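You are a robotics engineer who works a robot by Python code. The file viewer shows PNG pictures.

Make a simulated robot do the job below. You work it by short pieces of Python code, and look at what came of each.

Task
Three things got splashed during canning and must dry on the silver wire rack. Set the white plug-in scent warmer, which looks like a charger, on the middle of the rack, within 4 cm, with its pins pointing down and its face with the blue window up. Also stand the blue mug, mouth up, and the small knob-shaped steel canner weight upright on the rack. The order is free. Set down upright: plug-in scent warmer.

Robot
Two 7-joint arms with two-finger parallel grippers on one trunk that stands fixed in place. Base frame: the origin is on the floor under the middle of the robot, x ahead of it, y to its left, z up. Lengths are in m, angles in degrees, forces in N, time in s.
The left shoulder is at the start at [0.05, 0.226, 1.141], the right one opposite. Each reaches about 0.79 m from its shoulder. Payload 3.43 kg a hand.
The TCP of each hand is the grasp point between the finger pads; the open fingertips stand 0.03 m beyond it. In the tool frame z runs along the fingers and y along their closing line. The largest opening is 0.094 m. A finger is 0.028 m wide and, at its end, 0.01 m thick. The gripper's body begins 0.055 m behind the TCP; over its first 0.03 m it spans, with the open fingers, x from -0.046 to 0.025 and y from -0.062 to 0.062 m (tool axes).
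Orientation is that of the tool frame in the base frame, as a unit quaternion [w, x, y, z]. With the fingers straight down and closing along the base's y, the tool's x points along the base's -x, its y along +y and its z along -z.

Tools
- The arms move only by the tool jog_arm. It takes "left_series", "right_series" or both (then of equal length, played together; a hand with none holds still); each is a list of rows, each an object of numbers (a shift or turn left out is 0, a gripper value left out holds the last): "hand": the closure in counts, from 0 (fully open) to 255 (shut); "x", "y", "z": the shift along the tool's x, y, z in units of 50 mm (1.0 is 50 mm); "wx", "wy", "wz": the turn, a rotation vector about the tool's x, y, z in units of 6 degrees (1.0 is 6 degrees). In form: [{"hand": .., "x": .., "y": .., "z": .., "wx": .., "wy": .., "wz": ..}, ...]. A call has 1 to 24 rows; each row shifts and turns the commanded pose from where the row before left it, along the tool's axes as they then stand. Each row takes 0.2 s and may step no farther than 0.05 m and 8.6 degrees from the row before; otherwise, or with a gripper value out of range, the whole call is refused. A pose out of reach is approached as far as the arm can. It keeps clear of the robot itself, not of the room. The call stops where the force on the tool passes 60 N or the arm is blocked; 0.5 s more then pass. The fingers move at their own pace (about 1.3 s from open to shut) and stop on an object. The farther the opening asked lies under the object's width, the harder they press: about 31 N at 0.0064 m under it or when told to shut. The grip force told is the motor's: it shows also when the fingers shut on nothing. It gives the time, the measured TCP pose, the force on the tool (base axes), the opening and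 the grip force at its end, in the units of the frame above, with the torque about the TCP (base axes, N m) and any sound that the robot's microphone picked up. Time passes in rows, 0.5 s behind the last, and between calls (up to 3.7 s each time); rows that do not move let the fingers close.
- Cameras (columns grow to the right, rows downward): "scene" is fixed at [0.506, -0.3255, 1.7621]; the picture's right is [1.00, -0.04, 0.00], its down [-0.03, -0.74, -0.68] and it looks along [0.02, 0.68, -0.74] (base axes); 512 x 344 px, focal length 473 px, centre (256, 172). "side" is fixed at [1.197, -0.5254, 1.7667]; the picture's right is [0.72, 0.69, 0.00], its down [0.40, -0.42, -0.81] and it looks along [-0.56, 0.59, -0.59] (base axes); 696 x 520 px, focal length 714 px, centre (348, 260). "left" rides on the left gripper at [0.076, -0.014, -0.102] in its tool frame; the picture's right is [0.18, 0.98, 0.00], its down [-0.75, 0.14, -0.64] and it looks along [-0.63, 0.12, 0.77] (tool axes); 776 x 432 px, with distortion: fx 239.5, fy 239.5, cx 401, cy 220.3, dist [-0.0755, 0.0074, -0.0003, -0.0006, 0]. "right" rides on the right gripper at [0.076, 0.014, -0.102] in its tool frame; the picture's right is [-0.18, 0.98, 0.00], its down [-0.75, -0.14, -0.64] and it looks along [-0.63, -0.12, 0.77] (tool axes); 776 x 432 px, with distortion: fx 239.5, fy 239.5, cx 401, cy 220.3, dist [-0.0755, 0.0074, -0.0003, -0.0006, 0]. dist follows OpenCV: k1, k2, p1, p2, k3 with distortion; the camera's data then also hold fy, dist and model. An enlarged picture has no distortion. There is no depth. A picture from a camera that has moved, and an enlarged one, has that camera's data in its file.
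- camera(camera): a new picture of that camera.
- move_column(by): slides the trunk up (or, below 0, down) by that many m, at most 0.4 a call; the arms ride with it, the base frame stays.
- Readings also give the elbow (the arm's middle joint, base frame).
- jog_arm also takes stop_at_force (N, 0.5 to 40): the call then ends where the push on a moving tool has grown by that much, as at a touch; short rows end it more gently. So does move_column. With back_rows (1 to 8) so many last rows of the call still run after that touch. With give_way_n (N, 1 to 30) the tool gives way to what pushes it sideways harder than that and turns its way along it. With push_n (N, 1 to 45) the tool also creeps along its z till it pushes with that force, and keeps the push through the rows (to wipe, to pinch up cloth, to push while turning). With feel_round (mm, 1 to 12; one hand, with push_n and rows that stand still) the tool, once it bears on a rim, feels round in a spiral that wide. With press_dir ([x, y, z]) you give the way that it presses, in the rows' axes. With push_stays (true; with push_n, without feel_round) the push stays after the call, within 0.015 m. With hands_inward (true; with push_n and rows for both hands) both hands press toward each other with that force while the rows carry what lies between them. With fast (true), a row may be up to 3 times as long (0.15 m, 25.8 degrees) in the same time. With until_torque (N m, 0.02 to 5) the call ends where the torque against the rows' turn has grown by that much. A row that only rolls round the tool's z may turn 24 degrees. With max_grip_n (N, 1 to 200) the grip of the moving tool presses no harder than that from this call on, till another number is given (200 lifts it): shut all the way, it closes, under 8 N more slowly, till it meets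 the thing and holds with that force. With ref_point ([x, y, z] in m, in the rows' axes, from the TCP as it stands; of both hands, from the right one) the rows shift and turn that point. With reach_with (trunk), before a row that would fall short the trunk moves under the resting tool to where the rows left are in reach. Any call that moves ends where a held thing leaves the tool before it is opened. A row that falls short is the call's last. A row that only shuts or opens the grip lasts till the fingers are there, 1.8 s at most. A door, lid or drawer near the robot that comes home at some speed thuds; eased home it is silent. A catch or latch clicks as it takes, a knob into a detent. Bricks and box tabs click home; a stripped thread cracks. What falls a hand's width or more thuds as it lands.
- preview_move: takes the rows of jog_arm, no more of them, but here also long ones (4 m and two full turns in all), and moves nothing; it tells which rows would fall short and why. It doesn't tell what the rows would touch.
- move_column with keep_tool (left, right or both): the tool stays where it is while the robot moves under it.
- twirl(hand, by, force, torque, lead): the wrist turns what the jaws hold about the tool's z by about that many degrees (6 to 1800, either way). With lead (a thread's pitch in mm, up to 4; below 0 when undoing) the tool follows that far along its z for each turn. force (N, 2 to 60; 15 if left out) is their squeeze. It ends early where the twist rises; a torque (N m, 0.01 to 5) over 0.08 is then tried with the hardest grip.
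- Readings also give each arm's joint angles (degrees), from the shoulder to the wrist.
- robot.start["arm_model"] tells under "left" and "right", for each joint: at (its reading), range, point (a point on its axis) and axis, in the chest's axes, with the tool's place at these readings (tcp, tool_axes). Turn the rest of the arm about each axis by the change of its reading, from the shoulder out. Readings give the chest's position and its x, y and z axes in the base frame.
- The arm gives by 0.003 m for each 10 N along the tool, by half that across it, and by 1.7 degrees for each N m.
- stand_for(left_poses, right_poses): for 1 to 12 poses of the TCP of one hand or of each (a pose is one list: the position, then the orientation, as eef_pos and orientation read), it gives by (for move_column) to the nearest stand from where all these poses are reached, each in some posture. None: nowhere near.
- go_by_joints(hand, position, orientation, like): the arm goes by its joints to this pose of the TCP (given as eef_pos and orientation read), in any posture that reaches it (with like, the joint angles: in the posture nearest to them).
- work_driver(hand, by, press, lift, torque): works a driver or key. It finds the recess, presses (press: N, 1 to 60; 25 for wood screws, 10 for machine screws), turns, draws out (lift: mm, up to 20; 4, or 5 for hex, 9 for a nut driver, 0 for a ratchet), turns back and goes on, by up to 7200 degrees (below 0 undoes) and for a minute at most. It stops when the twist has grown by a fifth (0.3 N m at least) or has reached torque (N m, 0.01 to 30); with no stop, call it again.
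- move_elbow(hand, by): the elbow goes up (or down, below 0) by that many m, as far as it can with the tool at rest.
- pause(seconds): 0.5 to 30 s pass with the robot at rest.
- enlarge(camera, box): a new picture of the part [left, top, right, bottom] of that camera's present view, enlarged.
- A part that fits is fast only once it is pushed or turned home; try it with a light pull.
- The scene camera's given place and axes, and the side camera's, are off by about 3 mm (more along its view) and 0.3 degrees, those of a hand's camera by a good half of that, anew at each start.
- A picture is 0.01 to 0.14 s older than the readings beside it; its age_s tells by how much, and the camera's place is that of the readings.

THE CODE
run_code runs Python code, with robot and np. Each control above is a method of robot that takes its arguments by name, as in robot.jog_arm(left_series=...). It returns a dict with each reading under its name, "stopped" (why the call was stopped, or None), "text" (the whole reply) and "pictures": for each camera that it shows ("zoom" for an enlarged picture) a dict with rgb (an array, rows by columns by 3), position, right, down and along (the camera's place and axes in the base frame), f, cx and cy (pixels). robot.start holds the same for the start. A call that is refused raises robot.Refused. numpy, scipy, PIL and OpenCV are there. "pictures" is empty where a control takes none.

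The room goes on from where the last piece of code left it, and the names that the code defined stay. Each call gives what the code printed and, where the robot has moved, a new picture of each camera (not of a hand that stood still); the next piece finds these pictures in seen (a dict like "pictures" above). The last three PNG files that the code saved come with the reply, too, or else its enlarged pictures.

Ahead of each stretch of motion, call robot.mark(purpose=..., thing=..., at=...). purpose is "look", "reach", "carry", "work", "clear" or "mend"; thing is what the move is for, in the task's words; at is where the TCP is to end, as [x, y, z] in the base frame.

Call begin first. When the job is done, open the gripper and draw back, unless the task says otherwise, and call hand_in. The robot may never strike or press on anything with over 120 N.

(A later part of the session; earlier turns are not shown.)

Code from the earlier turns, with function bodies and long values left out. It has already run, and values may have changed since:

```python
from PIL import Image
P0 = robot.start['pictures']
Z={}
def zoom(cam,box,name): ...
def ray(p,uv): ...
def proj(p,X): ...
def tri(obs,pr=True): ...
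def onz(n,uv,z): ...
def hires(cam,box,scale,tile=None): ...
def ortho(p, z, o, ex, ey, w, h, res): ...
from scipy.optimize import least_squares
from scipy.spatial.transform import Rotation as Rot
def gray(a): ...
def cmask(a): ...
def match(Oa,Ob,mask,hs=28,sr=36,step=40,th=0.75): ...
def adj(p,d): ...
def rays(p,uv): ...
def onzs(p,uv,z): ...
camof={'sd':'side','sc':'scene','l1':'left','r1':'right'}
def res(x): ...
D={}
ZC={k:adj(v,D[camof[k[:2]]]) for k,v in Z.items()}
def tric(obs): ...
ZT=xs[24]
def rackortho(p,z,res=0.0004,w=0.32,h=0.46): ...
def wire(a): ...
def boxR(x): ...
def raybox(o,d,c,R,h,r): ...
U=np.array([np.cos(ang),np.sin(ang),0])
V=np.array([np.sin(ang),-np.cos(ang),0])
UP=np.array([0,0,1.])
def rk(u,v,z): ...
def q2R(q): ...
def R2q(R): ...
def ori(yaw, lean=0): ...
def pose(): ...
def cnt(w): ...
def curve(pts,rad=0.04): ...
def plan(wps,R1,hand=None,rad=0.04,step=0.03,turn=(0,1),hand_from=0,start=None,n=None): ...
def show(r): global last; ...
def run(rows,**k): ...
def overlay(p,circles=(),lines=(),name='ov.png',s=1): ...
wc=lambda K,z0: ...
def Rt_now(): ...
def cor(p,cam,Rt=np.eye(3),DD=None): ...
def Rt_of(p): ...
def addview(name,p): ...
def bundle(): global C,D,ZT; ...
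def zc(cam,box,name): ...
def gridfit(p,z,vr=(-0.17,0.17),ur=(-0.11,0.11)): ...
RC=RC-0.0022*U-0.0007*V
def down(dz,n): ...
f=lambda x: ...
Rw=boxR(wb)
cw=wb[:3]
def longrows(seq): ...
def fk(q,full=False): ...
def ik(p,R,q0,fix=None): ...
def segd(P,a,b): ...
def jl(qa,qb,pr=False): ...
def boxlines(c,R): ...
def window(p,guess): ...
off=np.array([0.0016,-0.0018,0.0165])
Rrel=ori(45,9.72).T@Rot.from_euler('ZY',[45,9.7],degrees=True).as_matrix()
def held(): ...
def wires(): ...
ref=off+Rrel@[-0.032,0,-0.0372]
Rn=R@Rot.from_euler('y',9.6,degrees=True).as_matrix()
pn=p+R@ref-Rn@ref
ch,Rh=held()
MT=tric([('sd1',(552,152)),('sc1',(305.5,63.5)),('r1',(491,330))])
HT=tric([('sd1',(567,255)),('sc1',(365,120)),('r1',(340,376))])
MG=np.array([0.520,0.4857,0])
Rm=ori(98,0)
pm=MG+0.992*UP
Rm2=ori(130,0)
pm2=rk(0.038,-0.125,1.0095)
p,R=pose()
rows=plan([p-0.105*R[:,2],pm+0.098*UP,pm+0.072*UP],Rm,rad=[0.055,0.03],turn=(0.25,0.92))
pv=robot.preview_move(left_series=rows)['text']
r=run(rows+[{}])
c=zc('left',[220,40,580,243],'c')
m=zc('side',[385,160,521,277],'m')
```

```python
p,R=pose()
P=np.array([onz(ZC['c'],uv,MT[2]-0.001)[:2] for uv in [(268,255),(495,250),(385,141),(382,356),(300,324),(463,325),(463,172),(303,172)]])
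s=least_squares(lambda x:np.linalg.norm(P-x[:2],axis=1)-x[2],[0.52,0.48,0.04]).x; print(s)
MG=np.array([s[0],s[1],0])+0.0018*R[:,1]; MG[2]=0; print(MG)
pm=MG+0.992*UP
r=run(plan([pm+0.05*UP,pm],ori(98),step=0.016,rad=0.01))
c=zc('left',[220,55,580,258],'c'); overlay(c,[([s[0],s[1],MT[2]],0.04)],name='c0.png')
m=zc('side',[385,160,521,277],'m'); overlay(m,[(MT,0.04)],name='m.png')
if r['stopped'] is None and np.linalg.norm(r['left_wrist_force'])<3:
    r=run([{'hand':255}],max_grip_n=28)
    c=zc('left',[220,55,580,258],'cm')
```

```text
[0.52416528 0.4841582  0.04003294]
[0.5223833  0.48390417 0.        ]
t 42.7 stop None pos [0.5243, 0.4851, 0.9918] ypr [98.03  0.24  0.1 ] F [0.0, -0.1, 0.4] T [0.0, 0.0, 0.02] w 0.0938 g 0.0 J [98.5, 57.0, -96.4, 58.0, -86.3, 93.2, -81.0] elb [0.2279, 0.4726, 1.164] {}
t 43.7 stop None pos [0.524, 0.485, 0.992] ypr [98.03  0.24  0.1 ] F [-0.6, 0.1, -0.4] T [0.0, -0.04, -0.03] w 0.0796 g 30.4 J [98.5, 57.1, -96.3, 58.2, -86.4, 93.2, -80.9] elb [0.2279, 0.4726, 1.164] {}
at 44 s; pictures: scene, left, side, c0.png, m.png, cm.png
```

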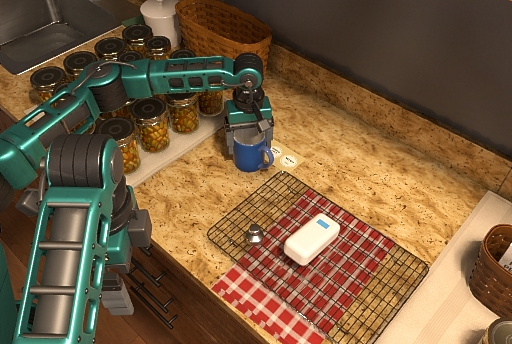

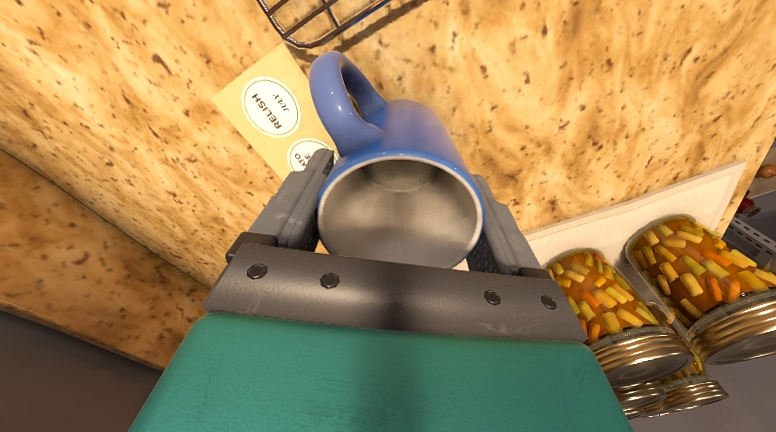

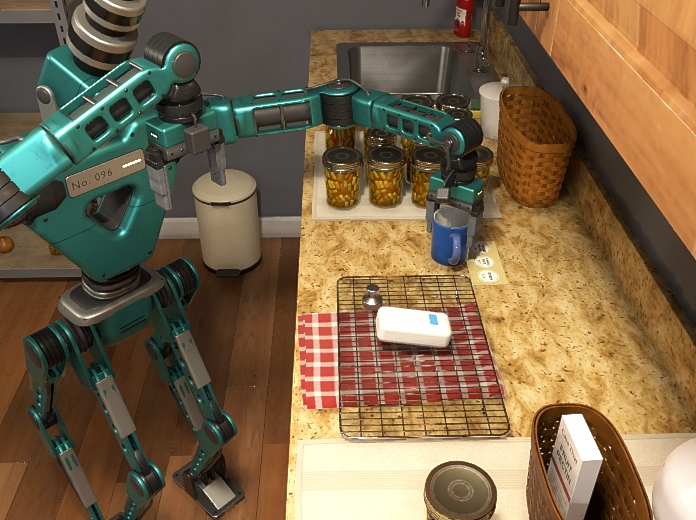

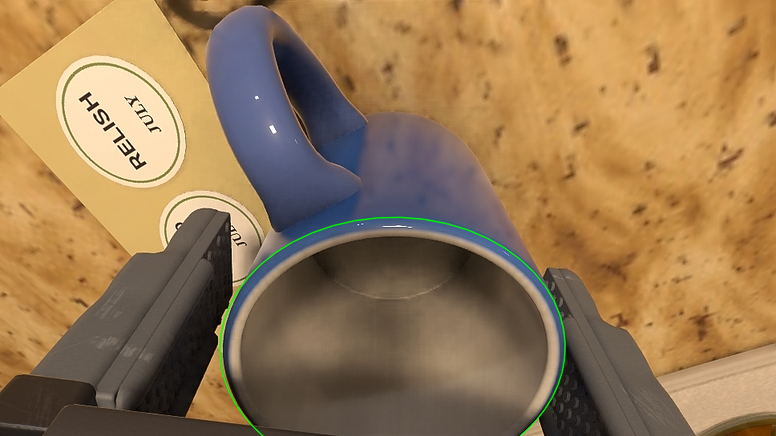

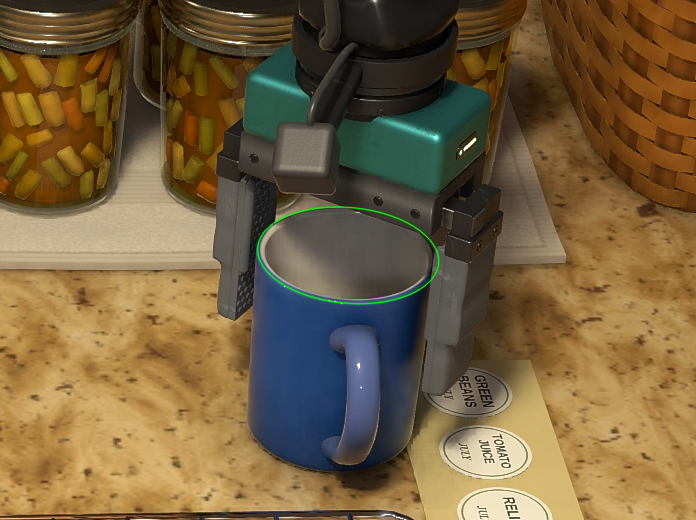

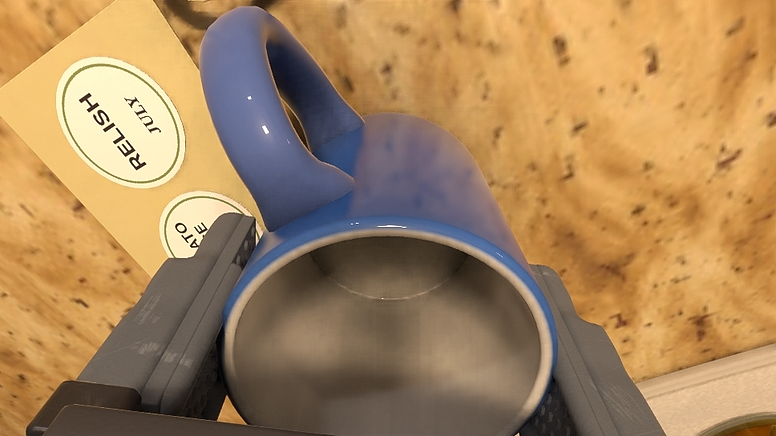

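```python
p,R=pose(); pm2=rk(0.038,-0.125,1.0095)
robot.mark(purpose='carry',thing='blue mug',at=pm2.tolist())
rows=plan([p+0.06*UP,pm2+0.042*UP,pm2+0.007*UP],Rot.from_euler('z',32,degrees=True).as_matrix()@R,rad=[0.04,0.03],turn=(0.15,0.85),step=0.025)
pv=robot.preview_move(left_series=rows)['text']; print(len(rows),pv)
assert pv.startswith('every row')
r=run(rows)
if r['stopped'] is None and r['left_gripper_width']>0.075:
    r=run(down(0.012,8),stop_at_force=3.0)
b=zc('side',[350,215,510,335],'b'); c=zc('left',[220,55,580,258],'c')
```

```text
14 every row is in reach
t 47.0 stop None pos [0.5909, 0.3235, 1.0159] ypr [ 1.2984e+02 -1.1000e-01  3.0000e-01] F [0.5, -0.4, -3.2] T [0.01, 0.04, 0.0] w 0.0796 g 30.8 J [98.5, 36.0, -93.3, 52.7, -85.5, 95.7, -33.5] elb [0.3049, 0.3904, 1.1806] {}
t 49.0 stop stopped in row 7 (left hand): the force on the tool changed by as much as was asked; the commanded pose now lies on the row's line, as far along as the tool got pos [0.5878, 0.3226, 1.0112] ypr [ 1.2969e+02 -6.0000e-02  1.5000e-01] F [0.0, 0.8, -1.7] T [0.02, -0.01, 0.01] w 0.0796 g 31.0 J [97.9, 36.7, -93.3, 54.0, -85.6, 95.1, -32.9] elb [0.2997, 0.3905, 1.1744] {}
at 49 s; pictures: scene, left, side, b.png, c.png
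```

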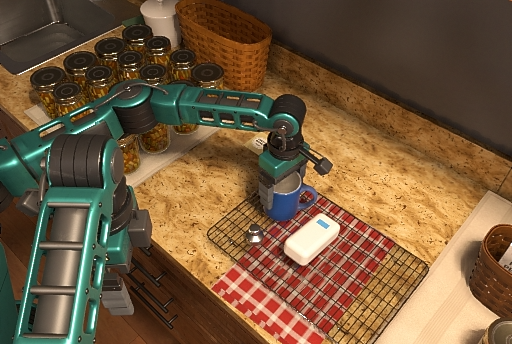

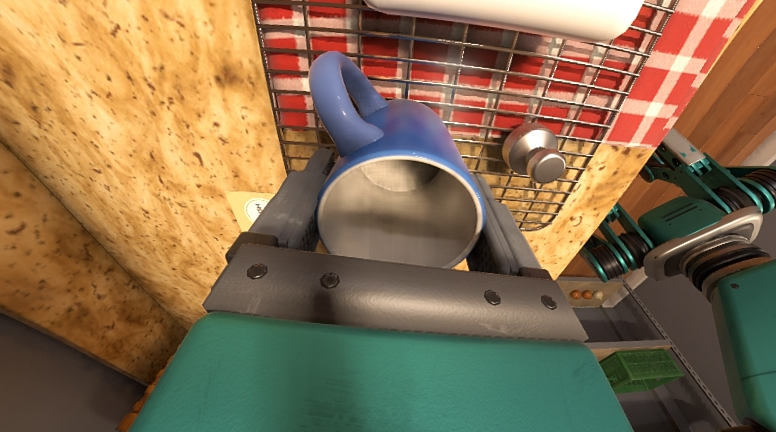

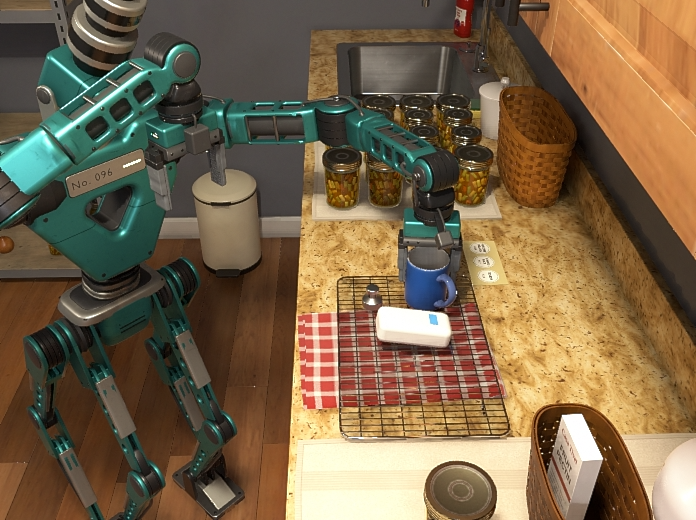

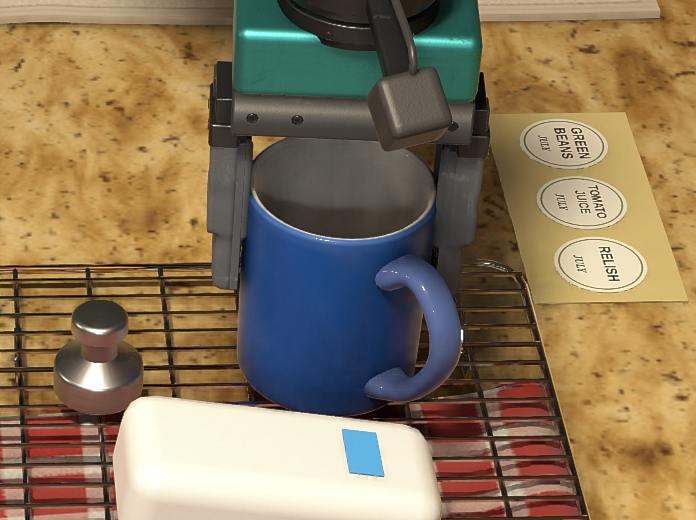

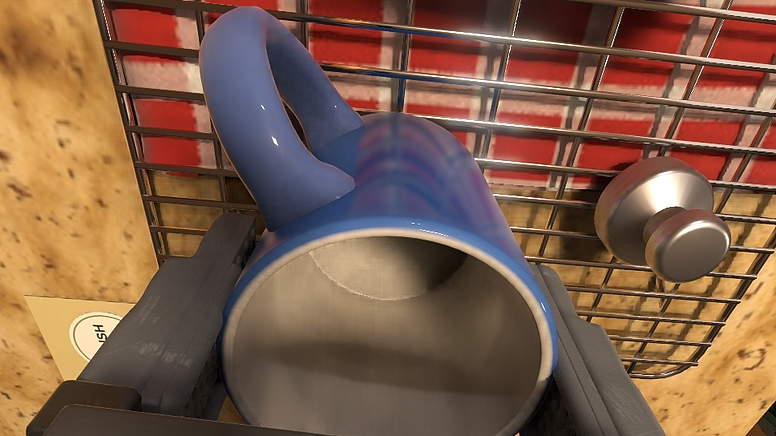

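```python
p,R=pose(); pe=np.array([0.45,0.33,1.16])
rows=plan([p+0.105*UP,pe],R,rad=0.04,step=0.025)
pv=robot.preview_move(left_series=rows)['text']; print(len(rows),pv)
assert pv.startswith('every row')
robot.mark(purpose='clear',thing='blue mug',at=pe.tolist())
r=run([{'hand':0},{}]+rows)
r=show(robot.pause(seconds=1.5))
b=zc('side',[310,235,530,445],'b'); a=zc('scene',[200,160,400,294],'a')
s1=robot.camera(camera='side')['pictures']['side']; s2=robot.camera(camera='scene')['pictures']['scene']
d1=np.abs(s1['rgb'].astype(int)-P0['side']['rgb']).astype(np.uint8); d2=np.abs(s2['rgb'].astype(int)-P0['scene']['rgb']).astype(np.uint8)
Image.fromarray(np.hstack([d1,np.pad(d2,((0,176),(0,0),(0,0)))])).save('d.png')
gw=rk(0.031,-0.01,0.981)
W=tri([(b,window(b,gw)[0]),(a,window(a,gw)[0])]); cc=W-Rw@[0.0298,0,0.0215]; print('warmer centre from rack middle',(cc-RC)@U,(cc-RC)@V,cc[2])
```

```text
13 every row is in reach
t 52.7 stop None pos [0.451, 0.3297, 1.158] ypr [ 1.2969e+02 -2.1000e-01  1.0000e-01] F [-0.1, 0.8, -0.4] T [-0.02, -0.02, -0.01] w 0.0936 g 0.0 J [124.5, 55.0, -100.6, 86.4, -71.0, 109.0, -17.5] elb [0.2074, 0.4641, 1.2462] {}
t 54.2 stop None pos [0.451, 0.3296, 1.1579] ypr [129.84  -0.16   0.2 ] F [0.5, -0.8, 0.7] T [0.02, -0.01, -0.01] w 0.0936 g 0.1 J [124.5, 55.0, -100.6, 86.3, -71.0, 109.1, -17.5] elb [0.2074, 0.4641, 1.2462] {}
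[0.6661 0.2405 0.9814] [np.float64(0.0), np.float64(0.0)]
warmer centre from rack middle -0.0006067186581318226 -0.01147827589391566 0.9652278713738175
at 54 s; pictures: scene, left, side, b.png, a.png, d.png
```

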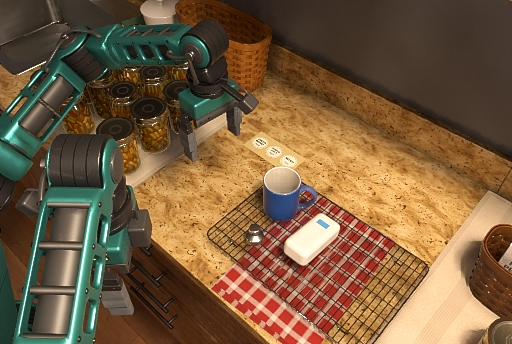

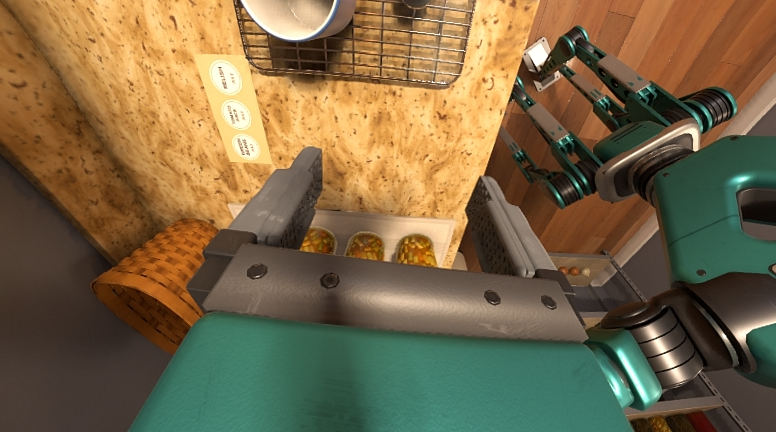

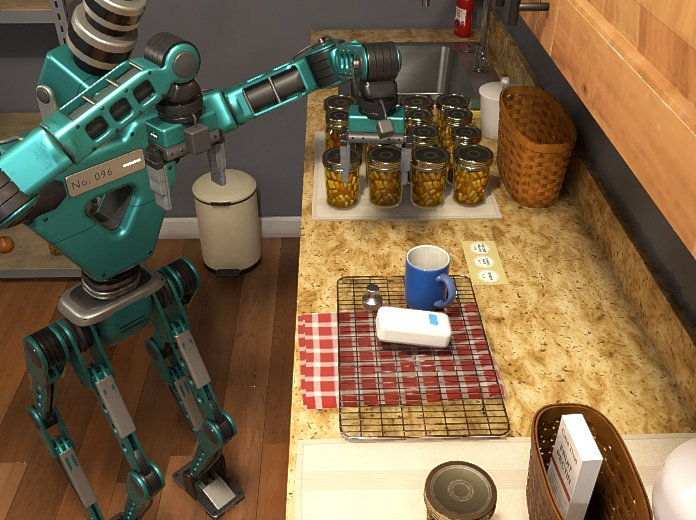

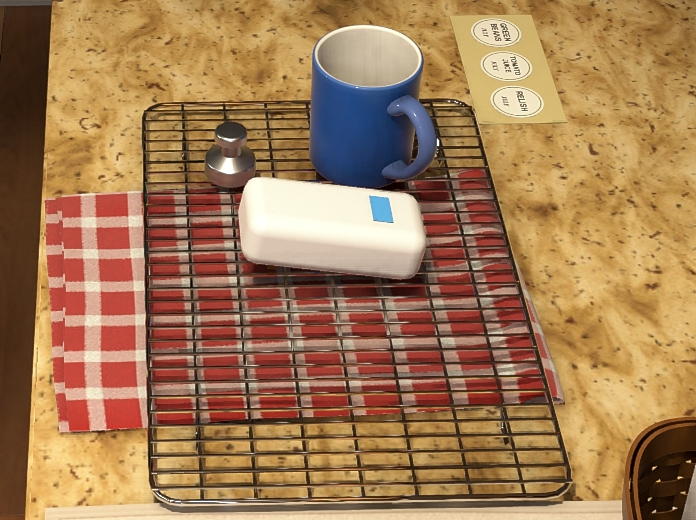

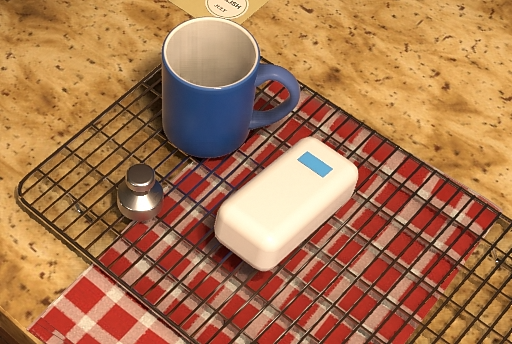

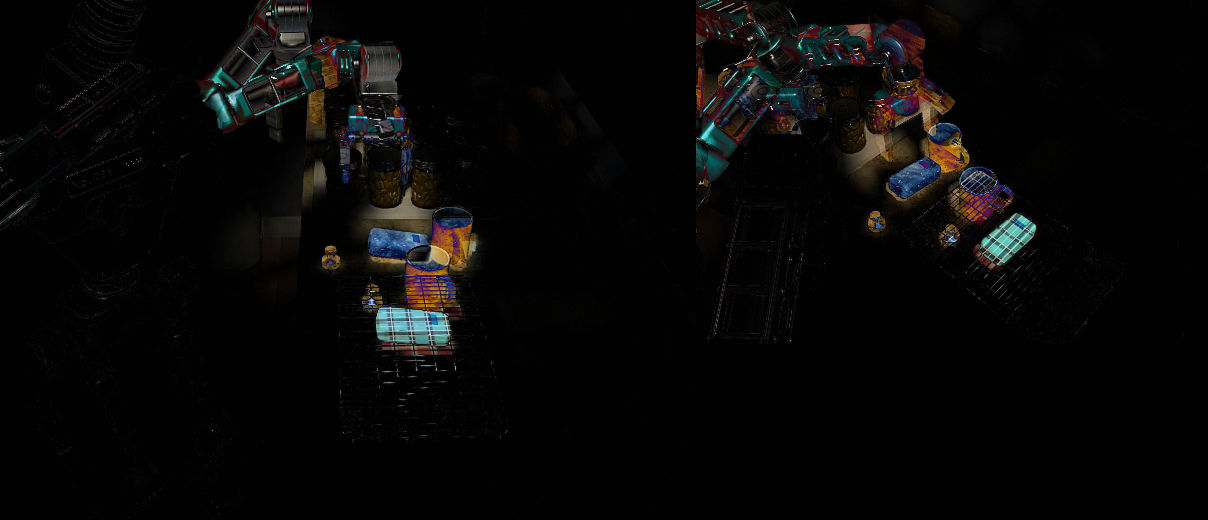

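Request:
hand_in()

```text
Handed in.
```

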